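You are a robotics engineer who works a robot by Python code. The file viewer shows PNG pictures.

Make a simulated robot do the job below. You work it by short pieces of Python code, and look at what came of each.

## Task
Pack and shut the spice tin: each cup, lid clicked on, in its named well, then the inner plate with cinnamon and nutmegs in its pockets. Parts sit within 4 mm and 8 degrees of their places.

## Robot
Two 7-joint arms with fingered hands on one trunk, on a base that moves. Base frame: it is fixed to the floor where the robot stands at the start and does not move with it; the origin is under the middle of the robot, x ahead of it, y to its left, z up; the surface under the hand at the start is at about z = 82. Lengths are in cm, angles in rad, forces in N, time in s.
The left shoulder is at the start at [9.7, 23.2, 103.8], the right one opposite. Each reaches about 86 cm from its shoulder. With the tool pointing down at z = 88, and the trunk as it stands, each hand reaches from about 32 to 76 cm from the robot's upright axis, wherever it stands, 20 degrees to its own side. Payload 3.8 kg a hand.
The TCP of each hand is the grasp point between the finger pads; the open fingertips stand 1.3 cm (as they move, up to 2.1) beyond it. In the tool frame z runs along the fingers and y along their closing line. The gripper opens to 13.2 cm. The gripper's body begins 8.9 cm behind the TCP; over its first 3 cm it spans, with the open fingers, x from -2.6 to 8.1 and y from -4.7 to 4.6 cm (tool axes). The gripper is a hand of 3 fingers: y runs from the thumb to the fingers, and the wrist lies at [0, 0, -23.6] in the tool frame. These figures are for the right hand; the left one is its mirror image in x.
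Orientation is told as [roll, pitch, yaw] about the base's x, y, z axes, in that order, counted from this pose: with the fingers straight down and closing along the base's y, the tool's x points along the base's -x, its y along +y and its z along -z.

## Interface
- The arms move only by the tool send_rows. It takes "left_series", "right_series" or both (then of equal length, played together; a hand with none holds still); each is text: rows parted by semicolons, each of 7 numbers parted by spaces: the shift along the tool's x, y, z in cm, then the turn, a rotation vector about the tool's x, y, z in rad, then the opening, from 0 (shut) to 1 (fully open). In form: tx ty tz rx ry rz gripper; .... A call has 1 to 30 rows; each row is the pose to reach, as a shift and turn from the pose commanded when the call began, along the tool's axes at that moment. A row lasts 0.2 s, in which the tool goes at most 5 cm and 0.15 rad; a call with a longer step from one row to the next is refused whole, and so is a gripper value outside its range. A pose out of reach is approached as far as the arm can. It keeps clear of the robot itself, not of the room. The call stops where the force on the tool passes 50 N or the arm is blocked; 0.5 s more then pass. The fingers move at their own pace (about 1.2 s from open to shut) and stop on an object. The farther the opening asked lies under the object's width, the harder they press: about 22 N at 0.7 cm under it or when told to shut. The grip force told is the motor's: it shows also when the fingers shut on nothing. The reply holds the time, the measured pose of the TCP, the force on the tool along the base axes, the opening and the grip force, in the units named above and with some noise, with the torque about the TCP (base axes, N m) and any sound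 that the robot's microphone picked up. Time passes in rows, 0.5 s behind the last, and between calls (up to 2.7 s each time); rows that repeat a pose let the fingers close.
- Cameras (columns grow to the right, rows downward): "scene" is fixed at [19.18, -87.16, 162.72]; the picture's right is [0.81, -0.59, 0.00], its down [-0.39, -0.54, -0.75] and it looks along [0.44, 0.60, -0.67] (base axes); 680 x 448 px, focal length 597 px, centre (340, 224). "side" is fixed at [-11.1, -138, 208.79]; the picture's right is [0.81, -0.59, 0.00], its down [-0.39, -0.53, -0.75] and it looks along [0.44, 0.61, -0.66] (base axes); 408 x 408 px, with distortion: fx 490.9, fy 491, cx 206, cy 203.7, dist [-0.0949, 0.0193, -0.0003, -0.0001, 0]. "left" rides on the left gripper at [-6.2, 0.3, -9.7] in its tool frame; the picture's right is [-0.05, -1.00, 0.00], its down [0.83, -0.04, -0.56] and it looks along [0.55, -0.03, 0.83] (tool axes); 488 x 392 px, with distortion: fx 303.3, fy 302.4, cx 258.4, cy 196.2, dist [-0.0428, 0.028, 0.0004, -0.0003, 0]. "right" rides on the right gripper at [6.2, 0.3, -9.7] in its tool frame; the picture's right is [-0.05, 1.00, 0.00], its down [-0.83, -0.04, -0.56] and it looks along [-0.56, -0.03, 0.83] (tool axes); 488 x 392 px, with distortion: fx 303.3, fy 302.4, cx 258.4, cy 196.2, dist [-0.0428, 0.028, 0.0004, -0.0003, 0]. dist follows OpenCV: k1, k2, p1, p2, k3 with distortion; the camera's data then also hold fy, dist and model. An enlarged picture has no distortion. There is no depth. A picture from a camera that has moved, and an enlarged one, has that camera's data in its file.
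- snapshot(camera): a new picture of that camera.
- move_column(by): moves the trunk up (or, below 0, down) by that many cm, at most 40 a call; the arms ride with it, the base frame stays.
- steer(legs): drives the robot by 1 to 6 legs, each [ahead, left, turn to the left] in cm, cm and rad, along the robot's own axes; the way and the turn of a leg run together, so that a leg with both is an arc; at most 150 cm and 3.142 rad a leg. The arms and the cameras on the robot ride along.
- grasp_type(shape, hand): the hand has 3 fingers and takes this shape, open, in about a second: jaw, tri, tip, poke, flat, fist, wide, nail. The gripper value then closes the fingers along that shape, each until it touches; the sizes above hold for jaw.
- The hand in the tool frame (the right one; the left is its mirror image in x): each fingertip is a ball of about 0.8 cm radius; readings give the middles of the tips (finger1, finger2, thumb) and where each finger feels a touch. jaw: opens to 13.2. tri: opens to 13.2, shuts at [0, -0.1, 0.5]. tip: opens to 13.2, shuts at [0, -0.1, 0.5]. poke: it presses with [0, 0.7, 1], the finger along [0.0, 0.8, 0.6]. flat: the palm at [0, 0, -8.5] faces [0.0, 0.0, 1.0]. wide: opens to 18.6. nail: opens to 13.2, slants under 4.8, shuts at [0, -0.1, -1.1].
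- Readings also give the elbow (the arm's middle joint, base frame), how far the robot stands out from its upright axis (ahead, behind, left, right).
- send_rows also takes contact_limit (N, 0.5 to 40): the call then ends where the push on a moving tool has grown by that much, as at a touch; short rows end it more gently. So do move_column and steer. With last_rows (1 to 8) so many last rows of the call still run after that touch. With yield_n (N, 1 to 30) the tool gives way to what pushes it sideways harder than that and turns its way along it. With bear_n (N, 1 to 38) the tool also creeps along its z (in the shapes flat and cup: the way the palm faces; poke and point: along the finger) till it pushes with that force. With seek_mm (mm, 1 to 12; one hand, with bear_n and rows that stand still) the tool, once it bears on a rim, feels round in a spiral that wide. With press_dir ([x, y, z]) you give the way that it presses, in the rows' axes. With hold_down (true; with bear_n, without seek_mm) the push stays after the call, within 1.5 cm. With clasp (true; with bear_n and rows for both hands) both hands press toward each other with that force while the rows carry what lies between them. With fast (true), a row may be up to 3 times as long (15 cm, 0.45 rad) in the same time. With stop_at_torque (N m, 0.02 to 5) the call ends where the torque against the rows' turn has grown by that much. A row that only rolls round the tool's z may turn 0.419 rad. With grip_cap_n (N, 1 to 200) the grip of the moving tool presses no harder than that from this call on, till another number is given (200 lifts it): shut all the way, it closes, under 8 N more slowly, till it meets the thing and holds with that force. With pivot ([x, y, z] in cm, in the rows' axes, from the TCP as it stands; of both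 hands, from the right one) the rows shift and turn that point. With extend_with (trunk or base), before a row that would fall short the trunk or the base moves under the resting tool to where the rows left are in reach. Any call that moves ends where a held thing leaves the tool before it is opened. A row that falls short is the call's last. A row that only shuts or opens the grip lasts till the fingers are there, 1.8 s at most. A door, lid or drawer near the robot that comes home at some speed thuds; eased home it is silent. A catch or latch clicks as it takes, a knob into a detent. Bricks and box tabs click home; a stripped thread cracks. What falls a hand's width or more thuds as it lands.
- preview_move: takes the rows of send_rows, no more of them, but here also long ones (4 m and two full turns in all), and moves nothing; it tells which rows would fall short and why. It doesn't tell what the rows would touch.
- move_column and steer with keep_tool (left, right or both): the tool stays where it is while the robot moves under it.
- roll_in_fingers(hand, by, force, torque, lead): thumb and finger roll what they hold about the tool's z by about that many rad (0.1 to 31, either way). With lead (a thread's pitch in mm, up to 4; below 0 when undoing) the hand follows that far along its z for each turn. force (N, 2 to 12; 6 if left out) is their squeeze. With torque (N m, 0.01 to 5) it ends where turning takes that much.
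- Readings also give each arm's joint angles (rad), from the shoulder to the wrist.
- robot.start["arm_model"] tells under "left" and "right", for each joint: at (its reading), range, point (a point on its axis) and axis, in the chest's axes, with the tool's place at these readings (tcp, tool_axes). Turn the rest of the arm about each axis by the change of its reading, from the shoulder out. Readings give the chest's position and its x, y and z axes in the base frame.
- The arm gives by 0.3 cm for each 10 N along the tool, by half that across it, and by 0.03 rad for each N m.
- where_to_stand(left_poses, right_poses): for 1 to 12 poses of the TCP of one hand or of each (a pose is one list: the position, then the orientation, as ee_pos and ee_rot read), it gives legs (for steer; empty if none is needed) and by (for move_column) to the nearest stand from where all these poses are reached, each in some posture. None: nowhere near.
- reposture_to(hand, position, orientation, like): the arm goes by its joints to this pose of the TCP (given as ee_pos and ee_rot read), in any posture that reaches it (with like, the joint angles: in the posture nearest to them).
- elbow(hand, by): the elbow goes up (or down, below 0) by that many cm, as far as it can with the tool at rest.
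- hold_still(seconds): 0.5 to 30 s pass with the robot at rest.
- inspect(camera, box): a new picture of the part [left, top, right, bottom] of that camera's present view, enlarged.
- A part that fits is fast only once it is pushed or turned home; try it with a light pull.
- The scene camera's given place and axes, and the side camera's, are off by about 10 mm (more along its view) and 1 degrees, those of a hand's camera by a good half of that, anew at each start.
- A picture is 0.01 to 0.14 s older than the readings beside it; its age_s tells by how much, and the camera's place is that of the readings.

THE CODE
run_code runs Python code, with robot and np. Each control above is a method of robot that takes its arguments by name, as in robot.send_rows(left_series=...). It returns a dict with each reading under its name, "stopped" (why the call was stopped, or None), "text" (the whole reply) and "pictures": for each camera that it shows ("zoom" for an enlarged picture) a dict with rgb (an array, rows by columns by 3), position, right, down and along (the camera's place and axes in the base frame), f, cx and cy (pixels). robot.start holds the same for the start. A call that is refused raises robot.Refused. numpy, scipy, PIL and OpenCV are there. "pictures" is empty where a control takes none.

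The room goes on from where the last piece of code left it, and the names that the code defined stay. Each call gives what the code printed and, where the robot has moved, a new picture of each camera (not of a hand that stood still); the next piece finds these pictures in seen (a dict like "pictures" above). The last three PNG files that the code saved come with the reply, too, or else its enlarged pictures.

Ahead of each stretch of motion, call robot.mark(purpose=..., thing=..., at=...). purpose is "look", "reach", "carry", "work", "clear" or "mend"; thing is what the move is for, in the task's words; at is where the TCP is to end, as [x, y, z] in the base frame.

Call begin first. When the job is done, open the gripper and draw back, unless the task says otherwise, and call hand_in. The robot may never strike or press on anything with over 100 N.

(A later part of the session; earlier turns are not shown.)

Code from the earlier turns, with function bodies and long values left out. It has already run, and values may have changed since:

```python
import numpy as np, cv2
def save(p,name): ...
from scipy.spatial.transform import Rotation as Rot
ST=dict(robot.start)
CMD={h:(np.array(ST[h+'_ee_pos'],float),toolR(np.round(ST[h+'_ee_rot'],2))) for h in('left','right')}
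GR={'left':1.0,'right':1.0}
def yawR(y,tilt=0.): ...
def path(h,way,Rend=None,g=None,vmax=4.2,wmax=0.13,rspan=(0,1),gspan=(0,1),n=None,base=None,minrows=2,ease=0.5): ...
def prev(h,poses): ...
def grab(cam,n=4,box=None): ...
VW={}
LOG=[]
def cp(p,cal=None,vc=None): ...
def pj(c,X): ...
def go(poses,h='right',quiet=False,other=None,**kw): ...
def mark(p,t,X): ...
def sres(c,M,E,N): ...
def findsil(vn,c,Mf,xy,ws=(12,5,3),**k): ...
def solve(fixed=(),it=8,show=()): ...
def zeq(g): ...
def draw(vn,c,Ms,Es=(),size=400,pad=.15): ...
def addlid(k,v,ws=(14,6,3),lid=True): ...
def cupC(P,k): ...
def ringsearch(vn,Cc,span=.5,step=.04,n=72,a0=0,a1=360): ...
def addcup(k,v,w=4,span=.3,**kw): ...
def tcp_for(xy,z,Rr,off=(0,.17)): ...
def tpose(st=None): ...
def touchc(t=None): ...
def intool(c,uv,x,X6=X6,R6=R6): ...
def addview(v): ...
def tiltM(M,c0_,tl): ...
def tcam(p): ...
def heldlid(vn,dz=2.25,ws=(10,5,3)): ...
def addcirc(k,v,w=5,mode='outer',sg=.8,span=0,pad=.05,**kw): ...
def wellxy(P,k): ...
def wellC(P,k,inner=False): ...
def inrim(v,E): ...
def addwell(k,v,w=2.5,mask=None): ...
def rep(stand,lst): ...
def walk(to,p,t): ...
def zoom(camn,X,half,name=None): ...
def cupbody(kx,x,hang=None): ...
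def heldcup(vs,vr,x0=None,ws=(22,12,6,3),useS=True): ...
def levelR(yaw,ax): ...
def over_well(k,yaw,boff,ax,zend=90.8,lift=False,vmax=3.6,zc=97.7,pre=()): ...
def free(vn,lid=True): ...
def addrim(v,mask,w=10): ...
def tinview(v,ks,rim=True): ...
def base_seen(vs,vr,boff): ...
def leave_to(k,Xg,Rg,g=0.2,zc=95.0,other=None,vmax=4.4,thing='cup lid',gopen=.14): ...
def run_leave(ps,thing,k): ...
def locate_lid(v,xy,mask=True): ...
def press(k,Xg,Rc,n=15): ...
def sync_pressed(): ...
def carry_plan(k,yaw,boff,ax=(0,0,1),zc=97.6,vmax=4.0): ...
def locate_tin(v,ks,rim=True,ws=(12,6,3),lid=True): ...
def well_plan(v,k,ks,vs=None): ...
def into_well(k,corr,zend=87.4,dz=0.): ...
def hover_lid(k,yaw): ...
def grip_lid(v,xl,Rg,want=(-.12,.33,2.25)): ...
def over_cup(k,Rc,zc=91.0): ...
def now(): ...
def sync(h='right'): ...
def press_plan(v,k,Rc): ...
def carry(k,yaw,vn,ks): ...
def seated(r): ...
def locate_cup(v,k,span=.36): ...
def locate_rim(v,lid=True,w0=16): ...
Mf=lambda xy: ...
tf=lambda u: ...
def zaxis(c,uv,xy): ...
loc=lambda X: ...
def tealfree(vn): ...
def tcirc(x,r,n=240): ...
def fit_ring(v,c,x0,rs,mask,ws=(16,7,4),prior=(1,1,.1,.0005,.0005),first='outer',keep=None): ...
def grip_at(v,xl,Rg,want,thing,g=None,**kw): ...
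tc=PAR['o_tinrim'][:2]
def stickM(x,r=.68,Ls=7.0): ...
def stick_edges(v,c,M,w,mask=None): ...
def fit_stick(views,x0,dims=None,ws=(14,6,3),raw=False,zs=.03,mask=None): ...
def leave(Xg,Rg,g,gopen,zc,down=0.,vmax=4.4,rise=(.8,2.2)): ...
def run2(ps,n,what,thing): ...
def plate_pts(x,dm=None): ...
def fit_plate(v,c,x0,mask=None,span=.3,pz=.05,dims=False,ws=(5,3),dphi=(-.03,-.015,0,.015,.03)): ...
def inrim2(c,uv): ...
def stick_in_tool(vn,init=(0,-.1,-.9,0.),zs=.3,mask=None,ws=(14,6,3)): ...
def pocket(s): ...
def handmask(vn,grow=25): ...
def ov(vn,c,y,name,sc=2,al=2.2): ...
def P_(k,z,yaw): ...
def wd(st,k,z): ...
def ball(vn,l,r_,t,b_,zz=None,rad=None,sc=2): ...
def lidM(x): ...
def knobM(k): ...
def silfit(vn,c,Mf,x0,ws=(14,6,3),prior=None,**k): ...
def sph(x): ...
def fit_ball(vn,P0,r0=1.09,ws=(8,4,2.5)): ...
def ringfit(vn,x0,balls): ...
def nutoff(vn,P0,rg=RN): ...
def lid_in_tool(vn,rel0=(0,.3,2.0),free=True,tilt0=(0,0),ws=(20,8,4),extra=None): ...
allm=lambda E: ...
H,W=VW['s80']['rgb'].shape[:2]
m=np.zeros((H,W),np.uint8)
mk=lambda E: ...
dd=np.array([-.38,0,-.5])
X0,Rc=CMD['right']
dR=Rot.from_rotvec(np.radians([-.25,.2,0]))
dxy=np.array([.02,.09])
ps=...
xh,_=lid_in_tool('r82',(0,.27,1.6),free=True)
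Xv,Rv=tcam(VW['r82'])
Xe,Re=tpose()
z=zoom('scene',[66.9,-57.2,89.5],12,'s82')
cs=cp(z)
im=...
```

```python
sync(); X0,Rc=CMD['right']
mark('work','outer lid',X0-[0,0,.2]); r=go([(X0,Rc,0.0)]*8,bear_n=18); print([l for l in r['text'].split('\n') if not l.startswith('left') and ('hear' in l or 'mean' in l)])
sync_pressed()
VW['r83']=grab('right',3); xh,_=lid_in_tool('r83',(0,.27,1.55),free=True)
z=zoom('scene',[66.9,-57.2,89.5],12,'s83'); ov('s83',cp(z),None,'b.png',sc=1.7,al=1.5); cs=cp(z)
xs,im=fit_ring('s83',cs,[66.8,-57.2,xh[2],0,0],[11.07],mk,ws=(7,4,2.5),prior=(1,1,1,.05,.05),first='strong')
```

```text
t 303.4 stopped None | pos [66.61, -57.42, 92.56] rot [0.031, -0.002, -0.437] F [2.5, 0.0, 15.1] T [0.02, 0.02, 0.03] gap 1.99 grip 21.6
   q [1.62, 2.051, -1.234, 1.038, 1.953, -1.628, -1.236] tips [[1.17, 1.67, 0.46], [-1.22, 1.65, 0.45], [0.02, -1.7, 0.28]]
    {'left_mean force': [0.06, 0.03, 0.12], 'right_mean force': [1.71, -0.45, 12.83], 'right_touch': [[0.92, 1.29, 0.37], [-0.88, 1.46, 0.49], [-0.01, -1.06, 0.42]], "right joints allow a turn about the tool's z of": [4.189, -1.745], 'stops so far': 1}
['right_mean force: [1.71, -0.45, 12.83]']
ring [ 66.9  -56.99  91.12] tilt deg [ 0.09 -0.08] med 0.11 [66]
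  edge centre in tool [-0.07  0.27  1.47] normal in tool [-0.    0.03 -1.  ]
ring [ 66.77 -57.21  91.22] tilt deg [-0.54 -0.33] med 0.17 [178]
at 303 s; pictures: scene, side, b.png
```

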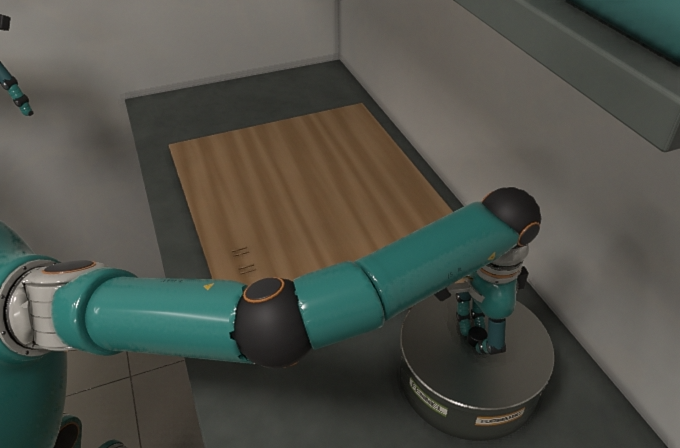

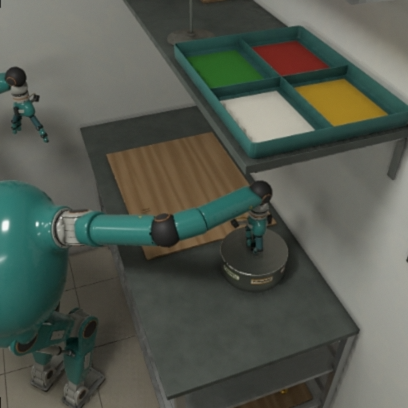

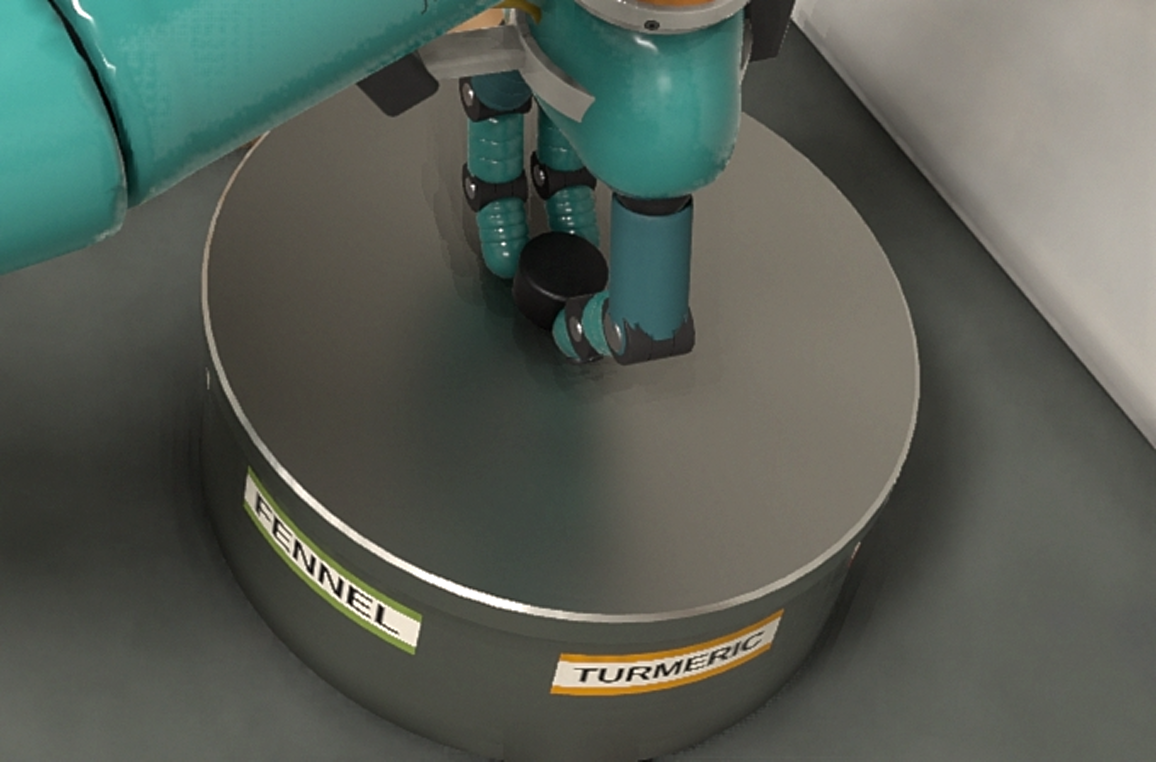

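```python
print([(l['time'],l.get('heard'),l['right_ft_force'][2]) for l in LOG if any('hear' in k for k in l)])
X0,Rc=CMD['right']
mark('work','outer lid',now()[0]-[0,0,.1]); r=go([(X0,Rc,0.0)]*10,bear_n=35); print([l for l in r['text'].split('\n') if not l.startswith('left') and ('hear' in l or 'mean' in l)])
sync_pressed()
z=zoom('scene',[66.9,-57.2,89.5],12,'s84'); ov('s84',cp(z),None,'b.png',sc=1.7,al=1.5); cs=cp(z)
xs,im=fit_ring('s84',cs,[66.8,-57.2,91.15,0,0],[11.07],mk,ws=(7,4,2.5),prior=(1,1,1,.05,.05),first='strong')
```

```text
[(21.7, 'snap', 14.1), (42.8, 'snap', 14.7), (63.7, 'snap', 14.2), (87.0, 'snap', 14.4), (107.6, 'snap', 14.2), (127.3, 'snap', 15.2), (148.0, 'snap', 14.8)]
t 305.6 stopped None | pos [66.47, -57.48, 92.55] rot [0.033, -0.01, -0.437] F [4.3, -2.9, 32.7] T [-0.03, 0.0, 0.05] gap 2.28 grip 21.6
   q [1.614, 2.056, -1.243, 1.045, 1.963, -1.611, -1.236] tips [[1.21, 1.73, 0.35], [-1.2, 1.77, 0.5], [0.04, -1.61, 0.13]]
    {'left_mean force': [-0.04, 0.08, 0.16], 'right_mean force': [3.06, -2.86, 29.83], 'right_touch': [[0.88, 1.38, 0.4], [-0.88, 1.37, 0.39], [0.1, -1.17, 0.45]], "right joints allow a turn about the tool's z of": [4.189, -1.745], 'stops so far': 1}
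['right_mean force: [3.06, -2.86, 29.83]']
ring [ 66.77 -57.21  91.22] tilt deg [-0.5  -0.34] med 0.18 [178]
at 306 s; pictures: scene, side, b.png
```

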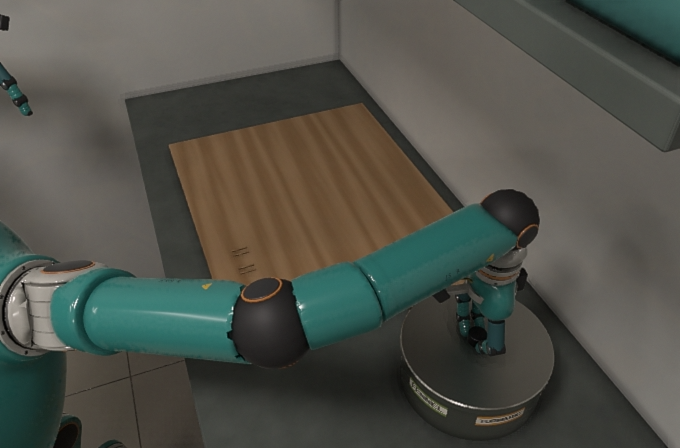

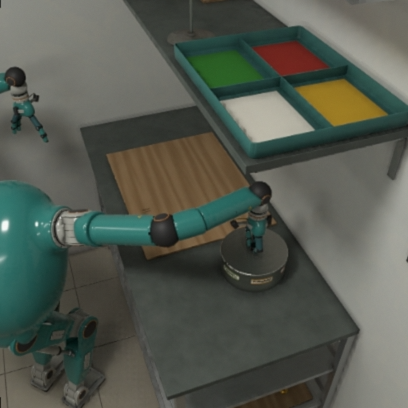

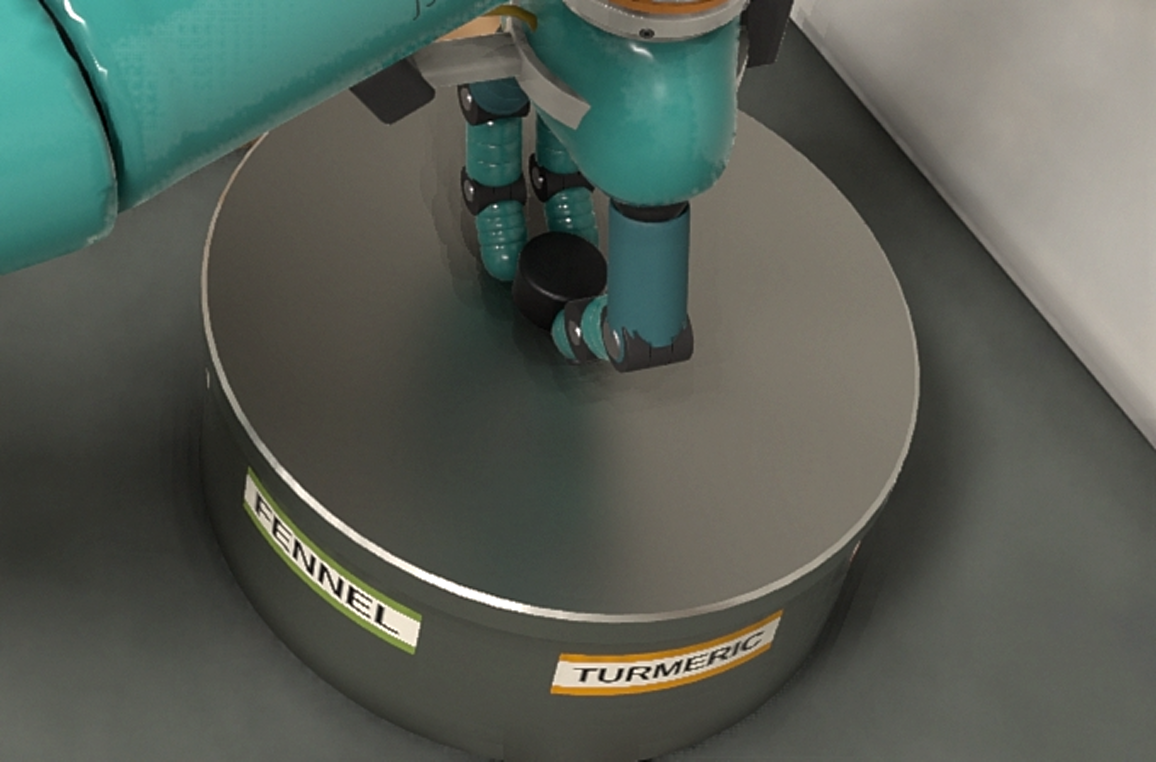

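```python
X0,Rc=CMD['right']; print(X0)
mark('work','outer lid',now()[0]); r=go([(X0+[0,0,a],Rc,0.0) for a in (.5,.95,1.25)])
z=zoom('scene',[66.9,-57.2,89.5],12,'s85'); cs=cp(z)
xs,im=fit_ring('s85',cs,[66.8,-57.2,91.15,0,0],[11.07],mk,ws=(7,4,2.5),prior=(1,1,1,.05,.05),first='strong')
```

```text
[ 66.51 -57.48  90.72]
t 306.4 stopped None | pos [66.72, -57.48, 92.51] rot [0.028, -0.002, -0.433] F [0.5, -1.5, 8.7] T [0.02, -0.03, 0.03] gap 2.24 grip 21.6
   q [1.614, 2.051, -1.23, 1.038, 1.953, -1.632, -1.236] tips [[1.23, 1.65, 0.38], [-1.2, 1.77, 0.5], [0.02, -1.55, 0.31]]
    {'right_touch': [[0.82, 1.27, 0.36], [-0.86, 1.41, 0.48], [-0.05, -1.09, 0.31]], "right joints allow a turn about the tool's z of": [4.189, -1.745], 'stops so far': 1}
ring [ 66.78 -57.21  91.21] tilt deg [-0.52 -0.34] med 0.19 [178]
at 306 s; pictures: scene, side, 1319_zoom.png
```

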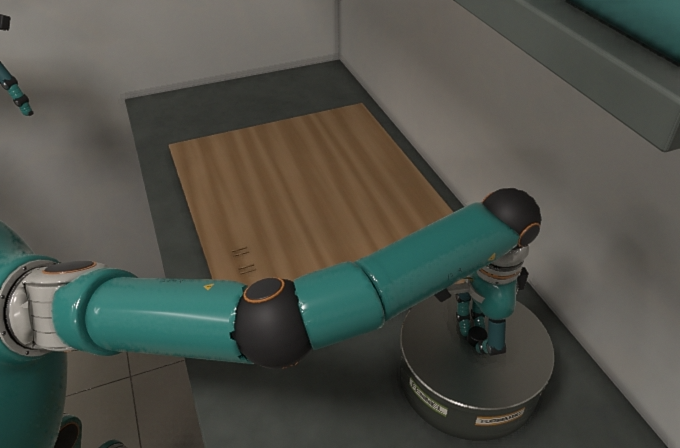

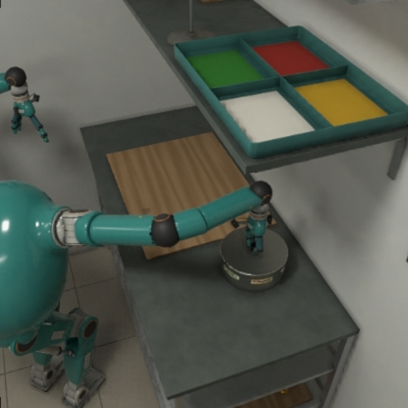

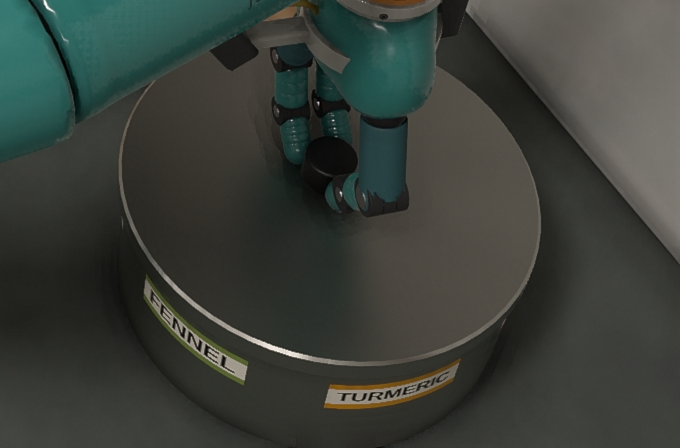

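```python
X0,Rc=CMD['right']
mark('work','outer lid',now()[0]+[0,0,.2]); r=go([(X0+[0,0,a],Rc,0.0) for a in (.4,.7,.85,.85,.85)]); print(r.get('right_mean force'))
z=zoom('scene',[66.9,-57.2,89.5],12,'s86'); cs=cp(z)
xs,im=fit_ring('s86',cs,[66.8,-57.2,91.3,0,0],[11.07],mk,ws=(7,4,2.5),prior=(1,1,1,.05,.05),first='strong')
save(np.hstack([cv2.convertScaleAbs(VW[v]['rgb'],alpha=1.6) for v in ('s85','s86')]),'a.png')
```

```text
t 307.5 stopped None | pos [66.71, -57.45, 92.85] rot [0.024, 0.004, -0.432] F [-0.4, -0.7, -2.0] T [0.01, -0.03, 0.0] gap 2.15 grip 22.3
   q [1.616, 2.044, -1.213, 1.025, 1.939, -1.655, -1.237] tips [[1.15, 1.67, 0.5], [-1.2, 1.77, 0.5], [0.0, -1.71, 0.31]]
    {'left_mean force': [-0.08, -0.18, -0.13], 'right_mean force': [-0.01, -0.78, -2.65], 'right_touch': [[0.84, 1.29, 0.48], [-0.86, 1.43, 0.51], [0.0, -1.08, 0.33]], "right joints allow a turn about the tool's z of": [4.189, -1.745], 'stops so far': 1}
[-0.01, -0.78, -2.65]
ring [ 66.81 -57.22  91.47] tilt deg [-0.22  0.24] med 0.16 [176]
at 308 s; pictures: scene, right, side, a.png
```

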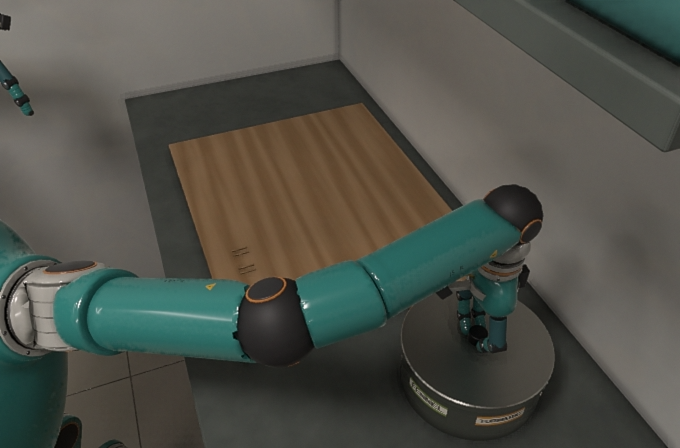

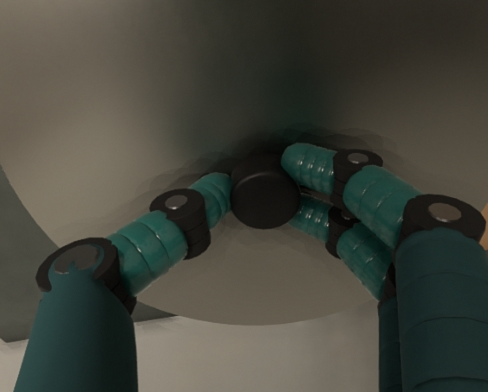

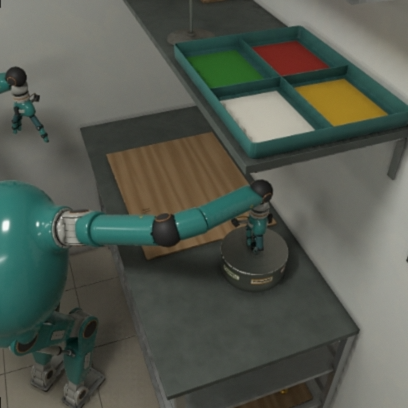

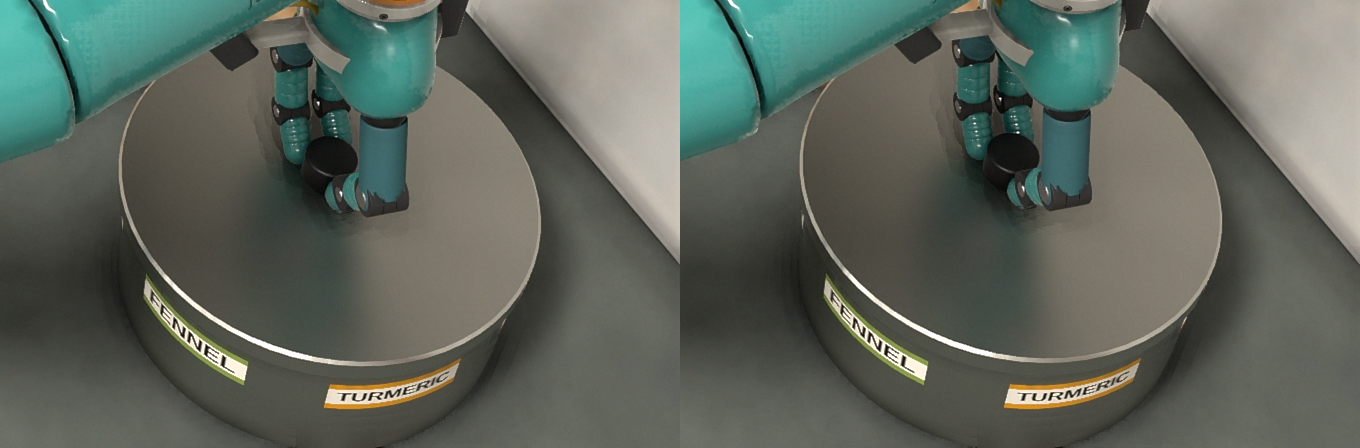

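```python
X0,Rc=CMD['right']
mark('work','outer lid',now()[0]+[0,0,2.3]); r=go([(X0+[0,0,a],Rc,0.0) for a in (.35,.9,1.7,2.3)],)
VW['r87']=grab('right',3); xh,_=lid_in_tool('r87',(0,.27,1.5),free=True); Xv,Rv=tcam(VW['r87']); Xe,Re=tpose(); print('lid by ee',Xe+Re@(Rv.T@(xh[:3]-Xv)))
z=zoom('scene',[66.9,-57.2,89.5],12,'s87'); ov('s87',cp(z),None,'b.png',sc=1.7,al=1.6); cs=cp(z)
xs,im=fit_ring('s87',cs,[66.8,-57.2,93.75,0,0],[11.07],mk,ws=(7,4,2.5),prior=(1,1,1,.05,.05),first='strong'); save(im,'a.png')
z=zoom('scene',[60,-62,91],5,'s87z'); ov('s87z',cp(z),None,'c.png',sc=1.6,al=2.2)
```

```text
t 308.6 stopped None | pos [66.78, -57.47, 95.08] rot [0.024, 0.002, -0.432] F [-0.2, -0.2, -2.8] T [-0.01, 0.01, 0.01] gap 2.14 grip 21.4
   q [1.641, 2.023, -1.134, 0.972, 1.873, -1.74, -1.244] tips [[1.15, 1.67, 0.5], [-1.2, 1.77, 0.5], [0.0, -1.71, 0.31]]
    {'right_touch': [[0.83, 1.27, 0.45], [-0.88, 1.4, 0.52], [-0.02, -1.17, 0.29]], "right joints allow a turn about the tool's z of": [4.189, -1.745], 'stops so far': 1}
ring [ 66.95 -57.18  93.65] tilt deg [0.3  0.72] med 0.11 [68]
  edge centre in tool [-0.06  0.27  1.5 ] normal in tool [-0.01  0.03 -1.  ]
lid by ee [ 66.96 -57.22  93.59]
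ring [ 66.98 -57.16  93.52] tilt deg [-0.38  0.25] med 0.19 [164]
at 309 s; pictures: scene, right, side, b.png, a.png, c.png
```

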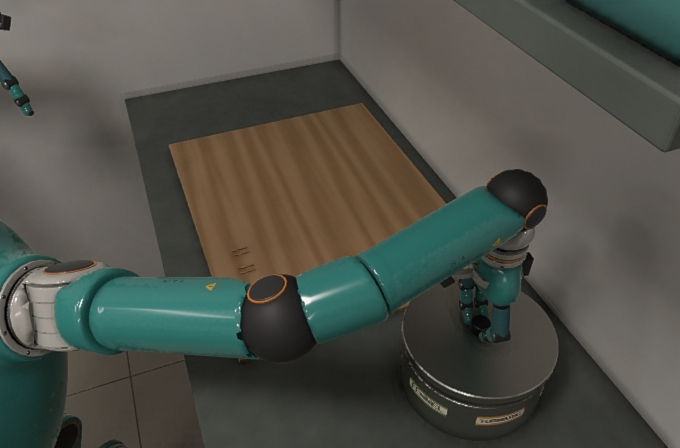

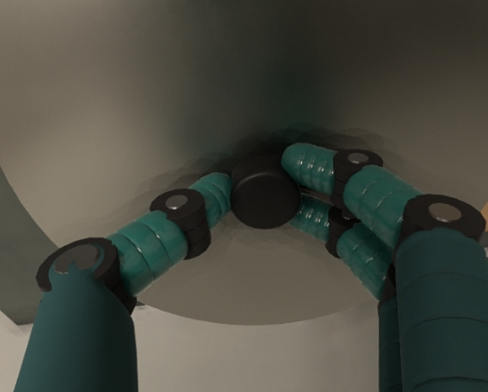

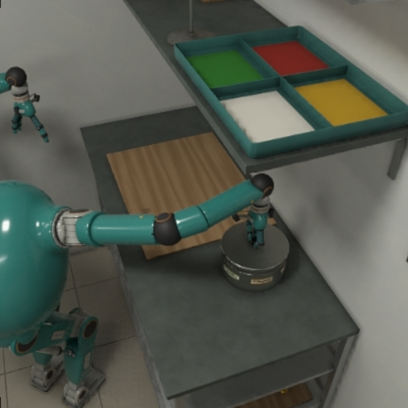

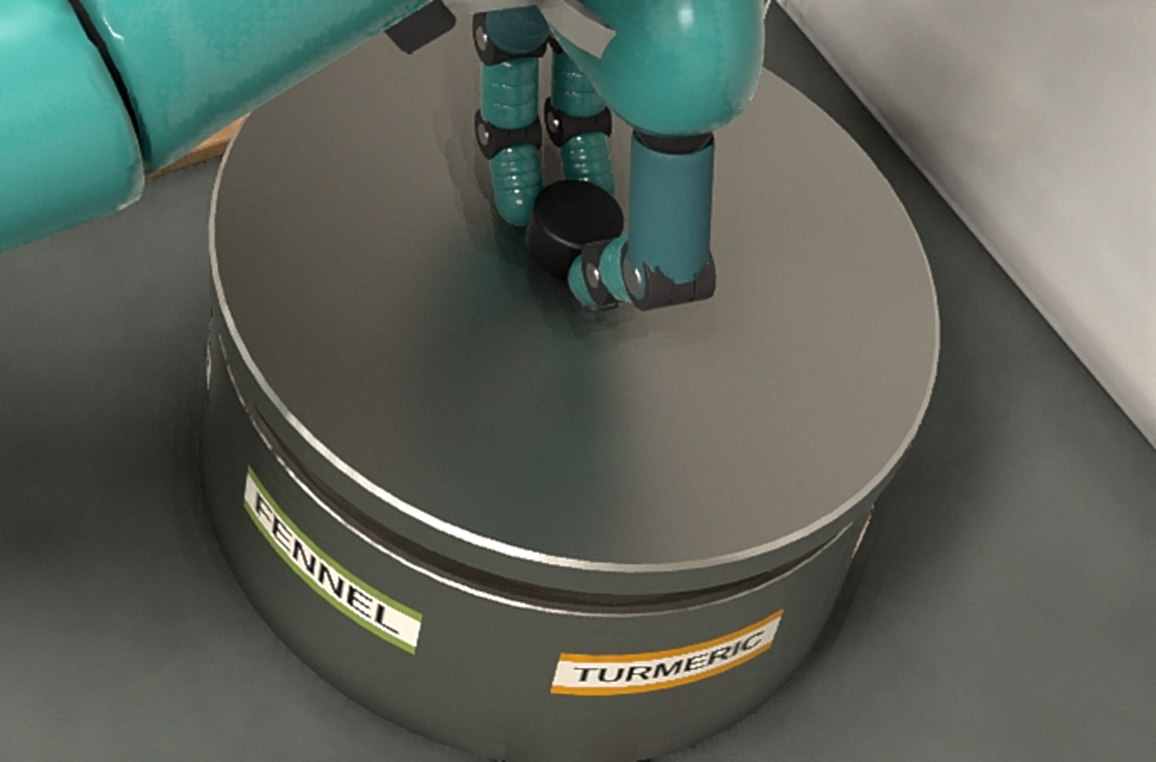

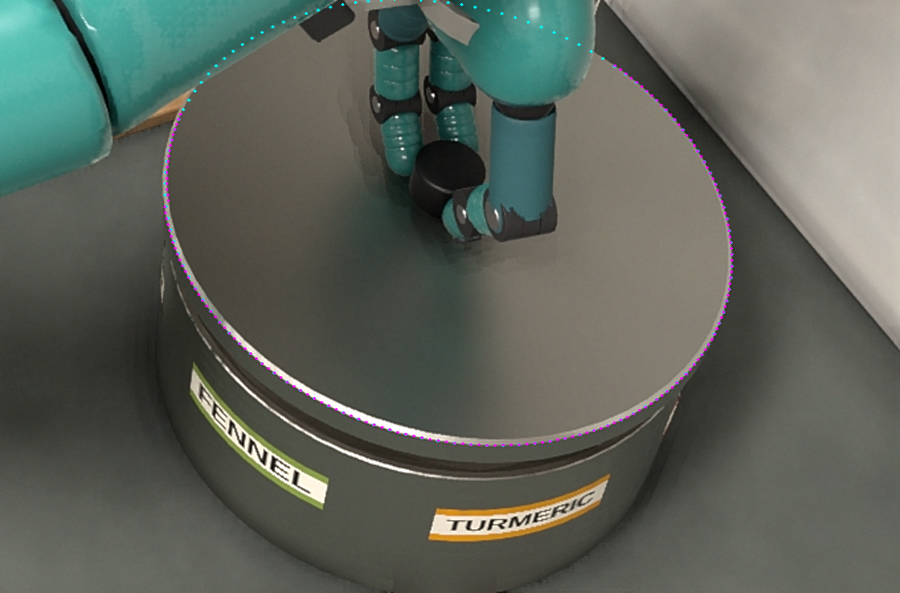

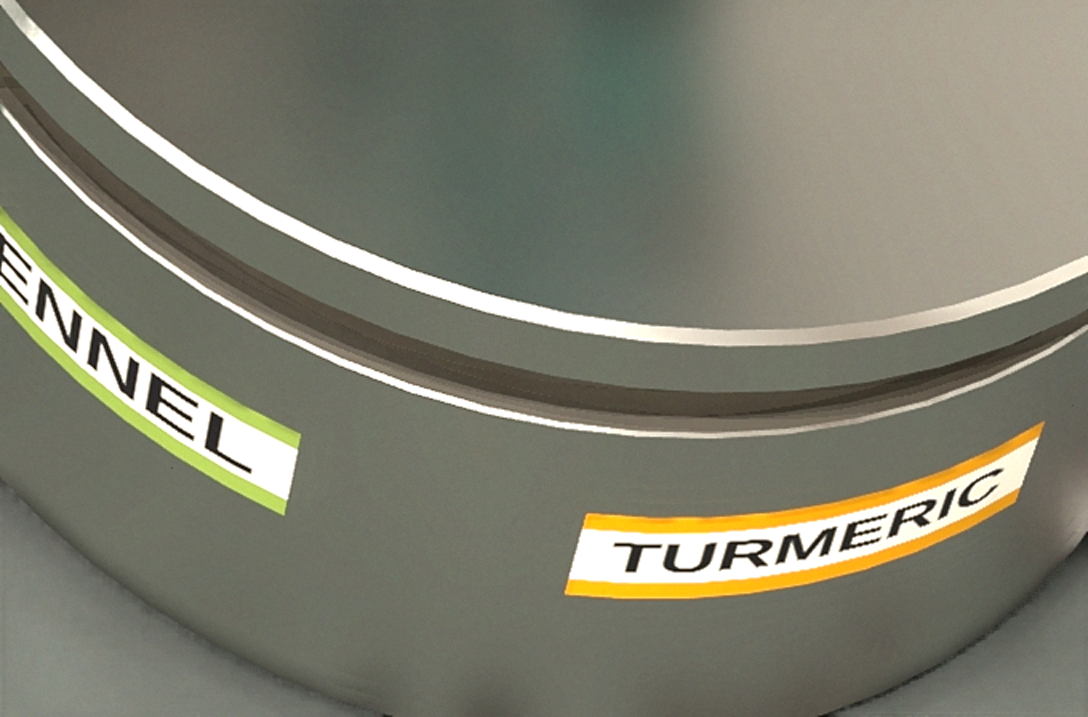

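```python
X0,Rc=CMD['right']; dR=Rot.from_rotvec(np.radians([-.15,-.62,0])); dxy=np.array([-.17,-.02])
ps=[(X0+np.r_[dxy*a,-b],Rot.from_rotvec(dR.as_rotvec()*a).as_matrix()@Rc,0.0) for a,b in ((.5,.35),(1,.8),(1,1.15),(1,1.4),(1,1.65),(1,1.9),(1,2.12),(1,2.3),(1,2.45),(1,2.58),(1,2.7))]
mark('carry','outer lid',ps[-1][0]); r=go(ps,contact_limit=4)
z=zoom('scene',[66.9,-57.2,89.5],12,'s88'); cs=cp(z)
xs,im=fit_ring('s88',cs,[66.8,-57.2,91.25,0,0],[11.07],mk,ws=(7,4,2.5),prior=(1,1,1,.05,.05),first='strong')
if xs[2]<91.4 and np.linalg.norm(xs[:2]-[66.79,-57.21])<.25:
    sync(); X0,Rc=CMD['right']
    mark('work','outer lid',X0-[0,0,.1]); r=go([(X0,Rc,0.0)]*13,bear_n=38); print([l for l in r['text'].split('\n') if not l.startswith('left') and ('hear' in l or 'mean' in l)])
    sync_pressed()
    z=zoom('scene',[66.9,-57.2,89.5],12,'s89'); cs=cp(z)
    xs,im=fit_ring('s89',cs,[66.8,-57.2,91.2,0,0],[11.07],mk,ws=(7,4,2.5),prior=(1,1,1,.05,.05),first='strong')
ov([k for k in VW if k.startswith('s8')][-1],cs,None,'b.png',sc=1.7,al=1.6)
```

```text
t 311.0 stopped None | pos [66.46, -57.46, 92.62] rot [0.032, -0.006, -0.432] F [0.4, -0.2, 0.5] T [-0.01, 0.01, 0.01] gap 2.14 grip 22.2
   q [1.602, 2.061, -1.223, 1.051, 1.962, -1.621, -1.234] tips [[1.15, 1.67, 0.5], [-1.2, 1.77, 0.5], [0.0, -1.71, 0.31]]
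    {'right_touch': [[0.79, 1.38, 0.5], [-0.92, 1.46, 0.52], [0.04, -1.07, 0.29]], "right joints allow a turn about the tool's z of": [4.189, -1.745], 'stops so far': 1}
ring [ 66.74 -57.21  91.21] tilt deg [-0.49 -0.36] med 0.17 [178]
t 313.8 stopped None | pos [66.58, -57.56, 92.36] rot [0.037, -0.023, -0.438] F [2.3, -3.0, 36.0] T [-0.04, 0.06, 0.05] gap 2.34 grip 21.8
   q [1.592, 2.07, -1.237, 1.065, 1.979, -1.588, -1.234] tips [[1.21, 1.75, 0.36], [-1.2, 1.77, 0.5], [0.01, -1.53, 0.29]]
    {'left_mean force': [-0.01, -0.14, -0.05], 'right_mean force': [3.03, -2.76, 30.71], 'right_touch': [[0.92, 1.42, 0.48], [-0.87, 1.52, 0.53], [0.22, -1.34, 0.6]], "right joints allow a turn about the tool's z of": [4.189, -1.745], 'stops so far': 1}
['right_mean force: [3.03, -2.76, 30.71]']
ring [ 66.72 -57.21  91.21] tilt deg [-0.51 -0.35] med 0.17 [178]
at 314 s; pictures: scene, right, side, b.png
```

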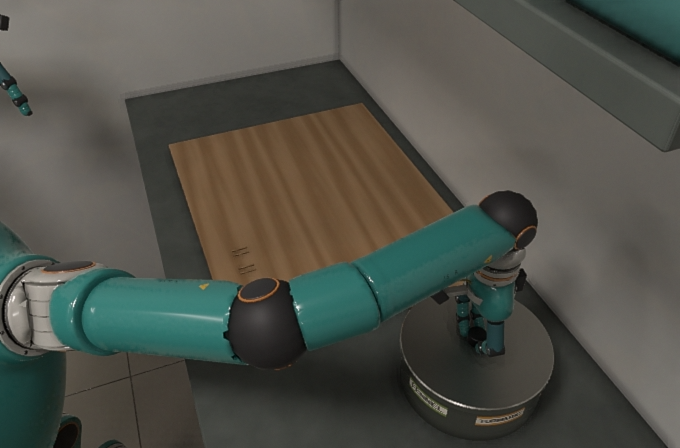

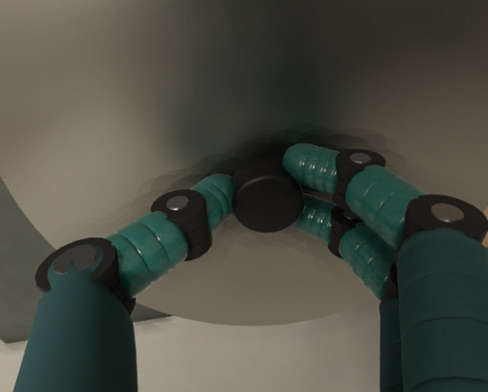

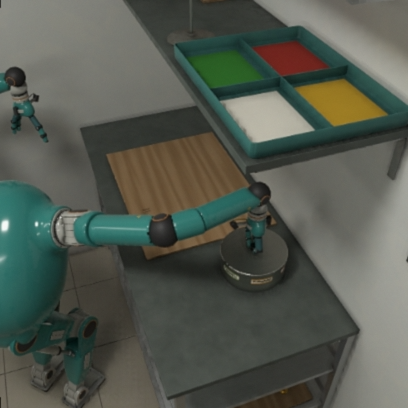

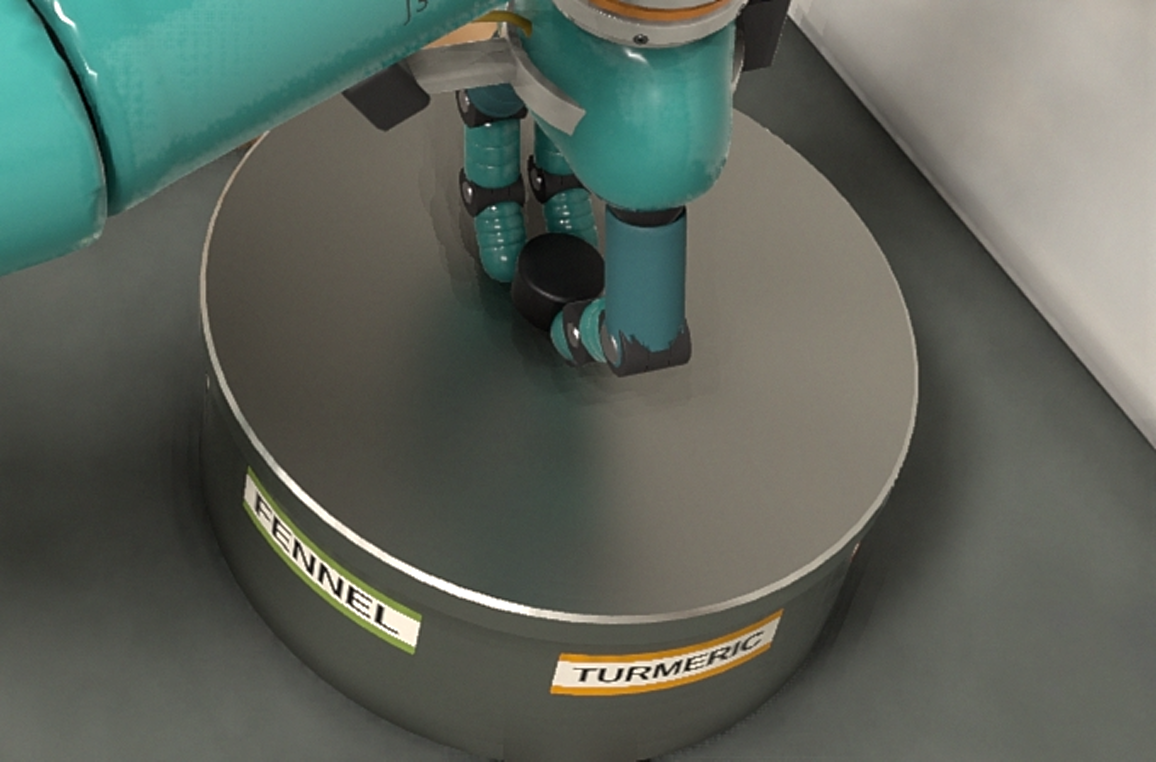

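```python
X0,Rc=CMD['right']; print(X0)
mark('clear','outer lid',now()[0]); r=go([(X0+[0,0,a],Rc,0.0) for a in (.7,1.35,1.75)])
if -1.5<r['right_ft_force'][2]<9:
    X0,Rc=CMD['right']; go_=5.0/13.2; X0=X0+[0,0,.05*max(r['right_ft_force'][2],0)]
    ps=[(X0,Rc,go_),(X0+[0,0,.15],Rc,go_),(X0+[0,0,1.0],Rc,go_),(X0+[0,0,2.6],Rc,go_)]; X1=ps[-1][0]; GR['right']=go_
    Xg=np.array([55.,-42.,106.])
    ps+=path('right',[X1+[-.8,1,3.5],Xg],yawR(-25),g=1.0,vmax=3.6,base=(X1,Rc),gspan=(.1,.9),ease=.6)
    print([p[0].round(1).tolist() for p in ps]); rp=prev('right',ps)
    if 'every row' in rp['text']:
        mark('clear','outer lid',Xg); r=go(ps)
z=zoom('scene',[66.9,-57.2,88.5],13,'s90'); ov('s90',cp(z),None,'b.png',sc=1.7,al=1.6); cs=cp(z)
xs,im=fit_ring('s90',cs,[66.8,-57.2,91.2,0,0],[11.07],allm,ws=(7,4,2.5),prior=(1,1,1,.05,.05),first='strong'); save(im,'a.png')
```

```text
[ 66.63 -57.49  90.4 ]
t 314.7 stopped None | pos [66.56, -57.52, 92.43] rot [0.032, -0.008, -0.436] F [0.5, -1.4, 2.2] T [0.04, 0.03, -0.01] gap 2.23 grip 21.9
   q [1.592, 2.061, -1.218, 1.052, 1.965, -1.62, -1.234] tips [[1.21, 1.75, 0.36], [-1.2, 1.77, 0.5], [0.04, -1.71, 0.42]]
    {'right_touch': [[0.76, 1.34, 0.39], [-0.79, 1.48, 0.5], [-0.02, -1.14, 0.25]], "right joints allow a turn about the tool's z of": [4.189, -1.745], 'stops so far': 1}
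[[66.6, -57.5, 92.3], [66.6, -57.5, 92.4], [66.6, -57.5, 93.3], [66.6, -57.5, 94.9], [66.4, -57.2, 96.5], [65.8, -56.4, 98.4], [64.9, -55.2, 100.2], [63.5, -53.5, 102.0], [61.9, -51.3, 103.6], [60.0, -48.7, 104.8], [58.0, -46.1, 105.6], [56.2, -43.7, 105.9], [55.0, -42.0, 106.0]]
13 rows: every row is in reach
t 317.8 stopped None | pos [55.02, -41.9, 106.36] rot [-0.012, 0.02, -0.435] F [0.3, -0.3, 0.2] T [-0.01, -0.02, 0.02] gap 13.07 grip 0.0
   q [1.426, 2.327, -0.627, 1.637, 2.161, -1.897, -0.66] tips [[1.25, 7.2, 0.5], [-1.17, 7.25, 0.5], [-0.07, -7.53, 0.45]]
    {"right joints allow a turn about the tool's z of": [3.84, -2.269], 'stops so far': 1}
ring [ 66.52 -57.28  91.57] tilt deg [-0.05 -0.  ] med 0.09 [240]
at 318 s; pictures: scene, right, side, b.png, a.png
```

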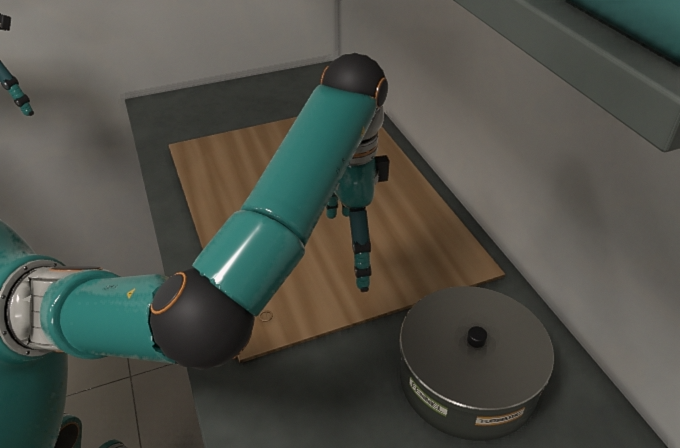

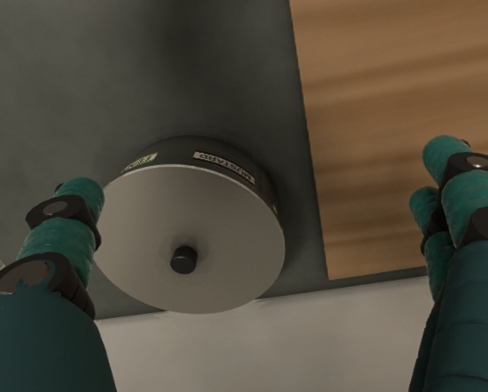

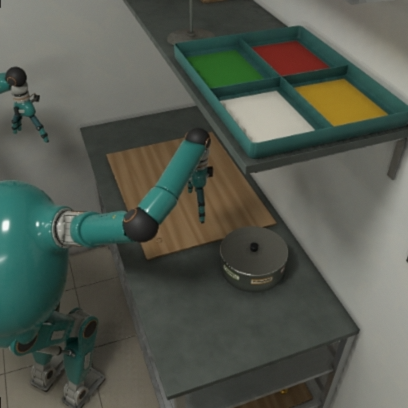

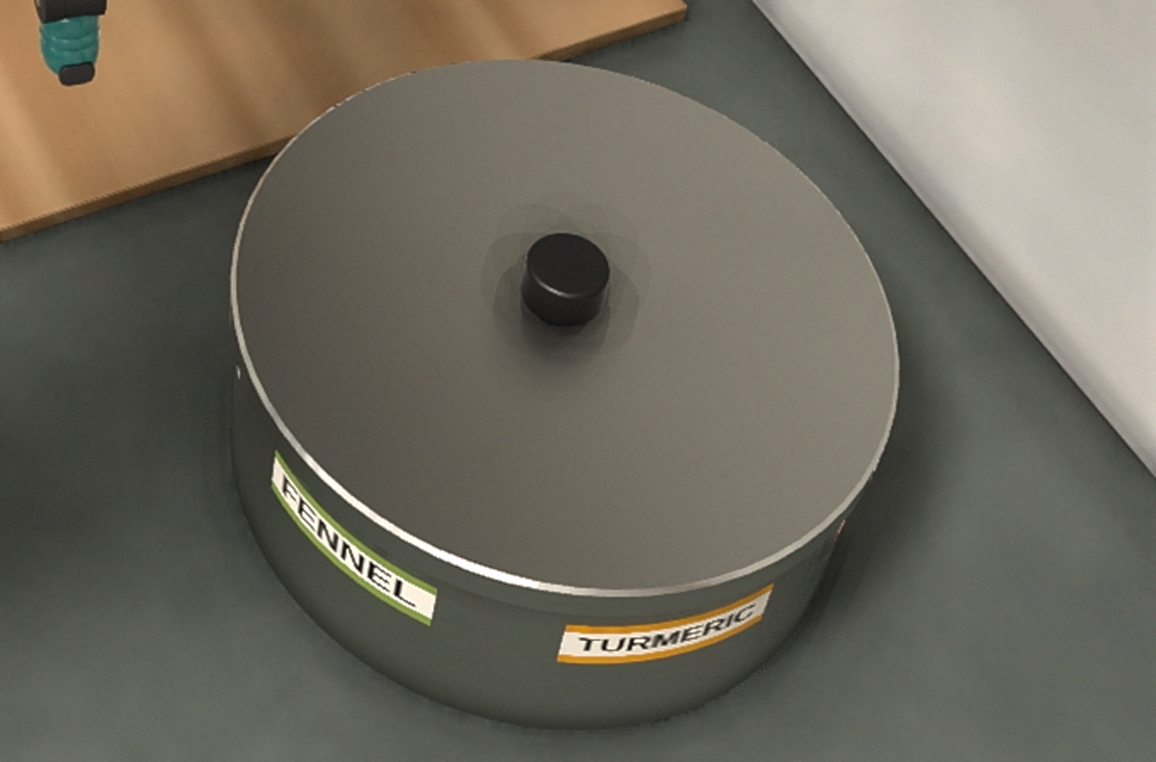

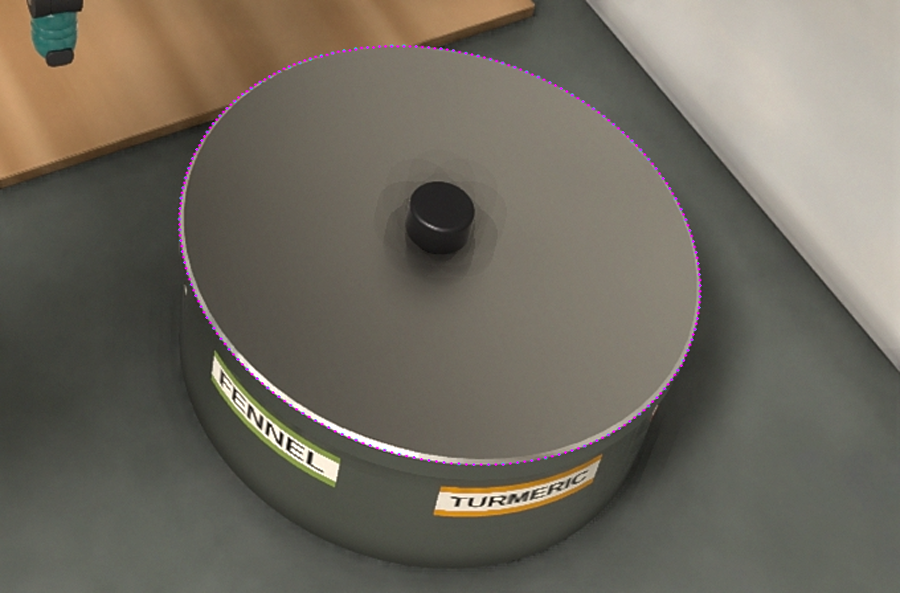

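```python
for v in ('s89','s90'):
    cs=cp(VW[v]); W_=VW[v]['rgb'].shape[1]
    kp=lambda M:((M[:,:2]-tc)@np.array([.85,.53]))<3.0
    xs,im=fit_ring(v,cs,[66.75,-57.2,91.12,0,0],[11.12],allm,ws=(5,3,2),prior=(1,1,.0005,.0002,.0002),first='strong',keep=kp)
z=zoom('right',[66.8,-57.2,89],13,'r90'); c=cp(z); m=handmask('r90',grow=20); H,W=m.shape
mk2=lambda E:m[np.clip(E[:,1].astype(int),0,H-1),np.clip(E[:,0].astype(int),0,W-1)]==0
xr,im=fit_ring('r90',c,[66.8,-57.2,91.15,0,0],[11.08],mk2,ws=(10,5,3),prior=(1,1,1,.05,.05),first='strong'); save(im,'a.png')
ov('r90',c,None,'b.png',sc=2,al=1.5)
```

```text
ring [ 66.79 -57.12  91.12] tilt deg [-0. -0.] med 0.11 [141]
ring [ 66.8  -57.1   91.12] tilt deg [-0. -0.] med 0.13 [141]
ring [ 66.69 -56.97  91.15] tilt deg [-0.08 -0.17] med 0.1 [211]
at 318 s; pictures: a.png, b.png
```

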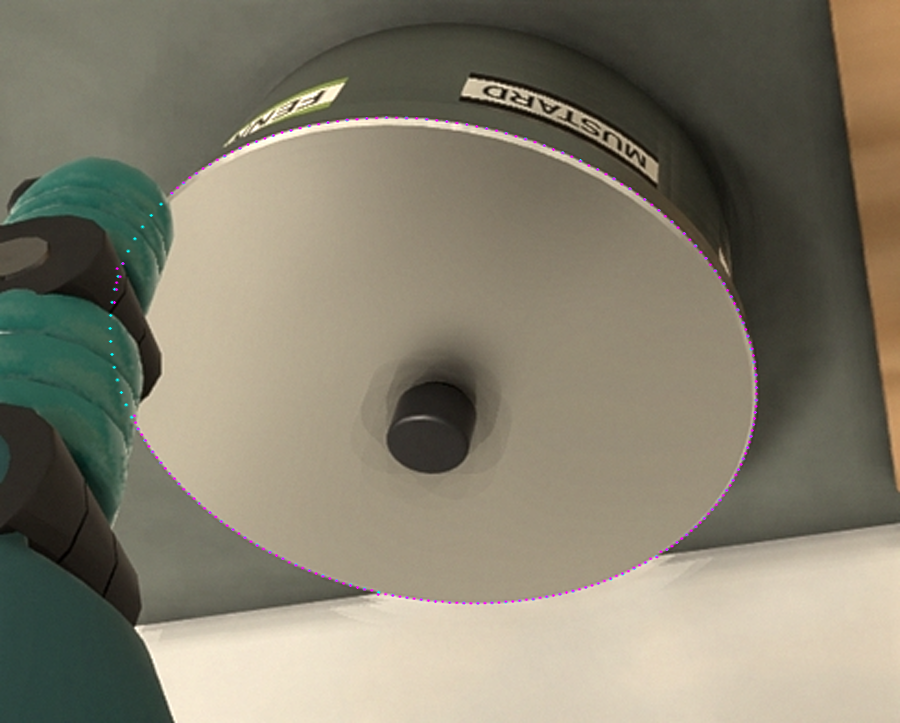

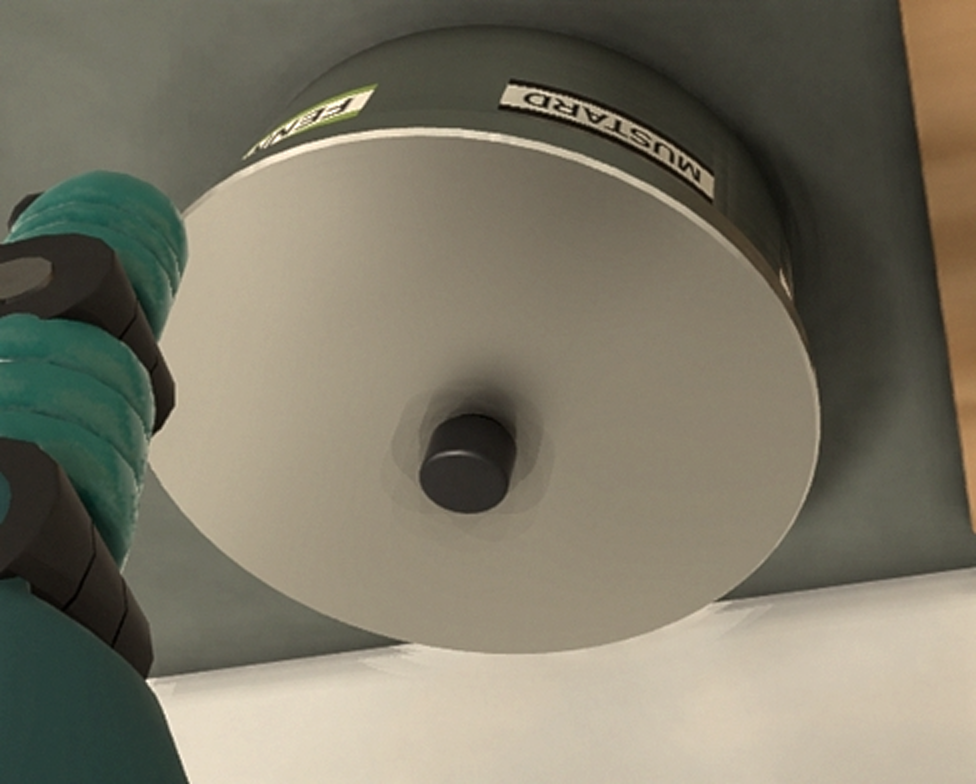

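Request:
hand_in()

```text
Handed in.
```

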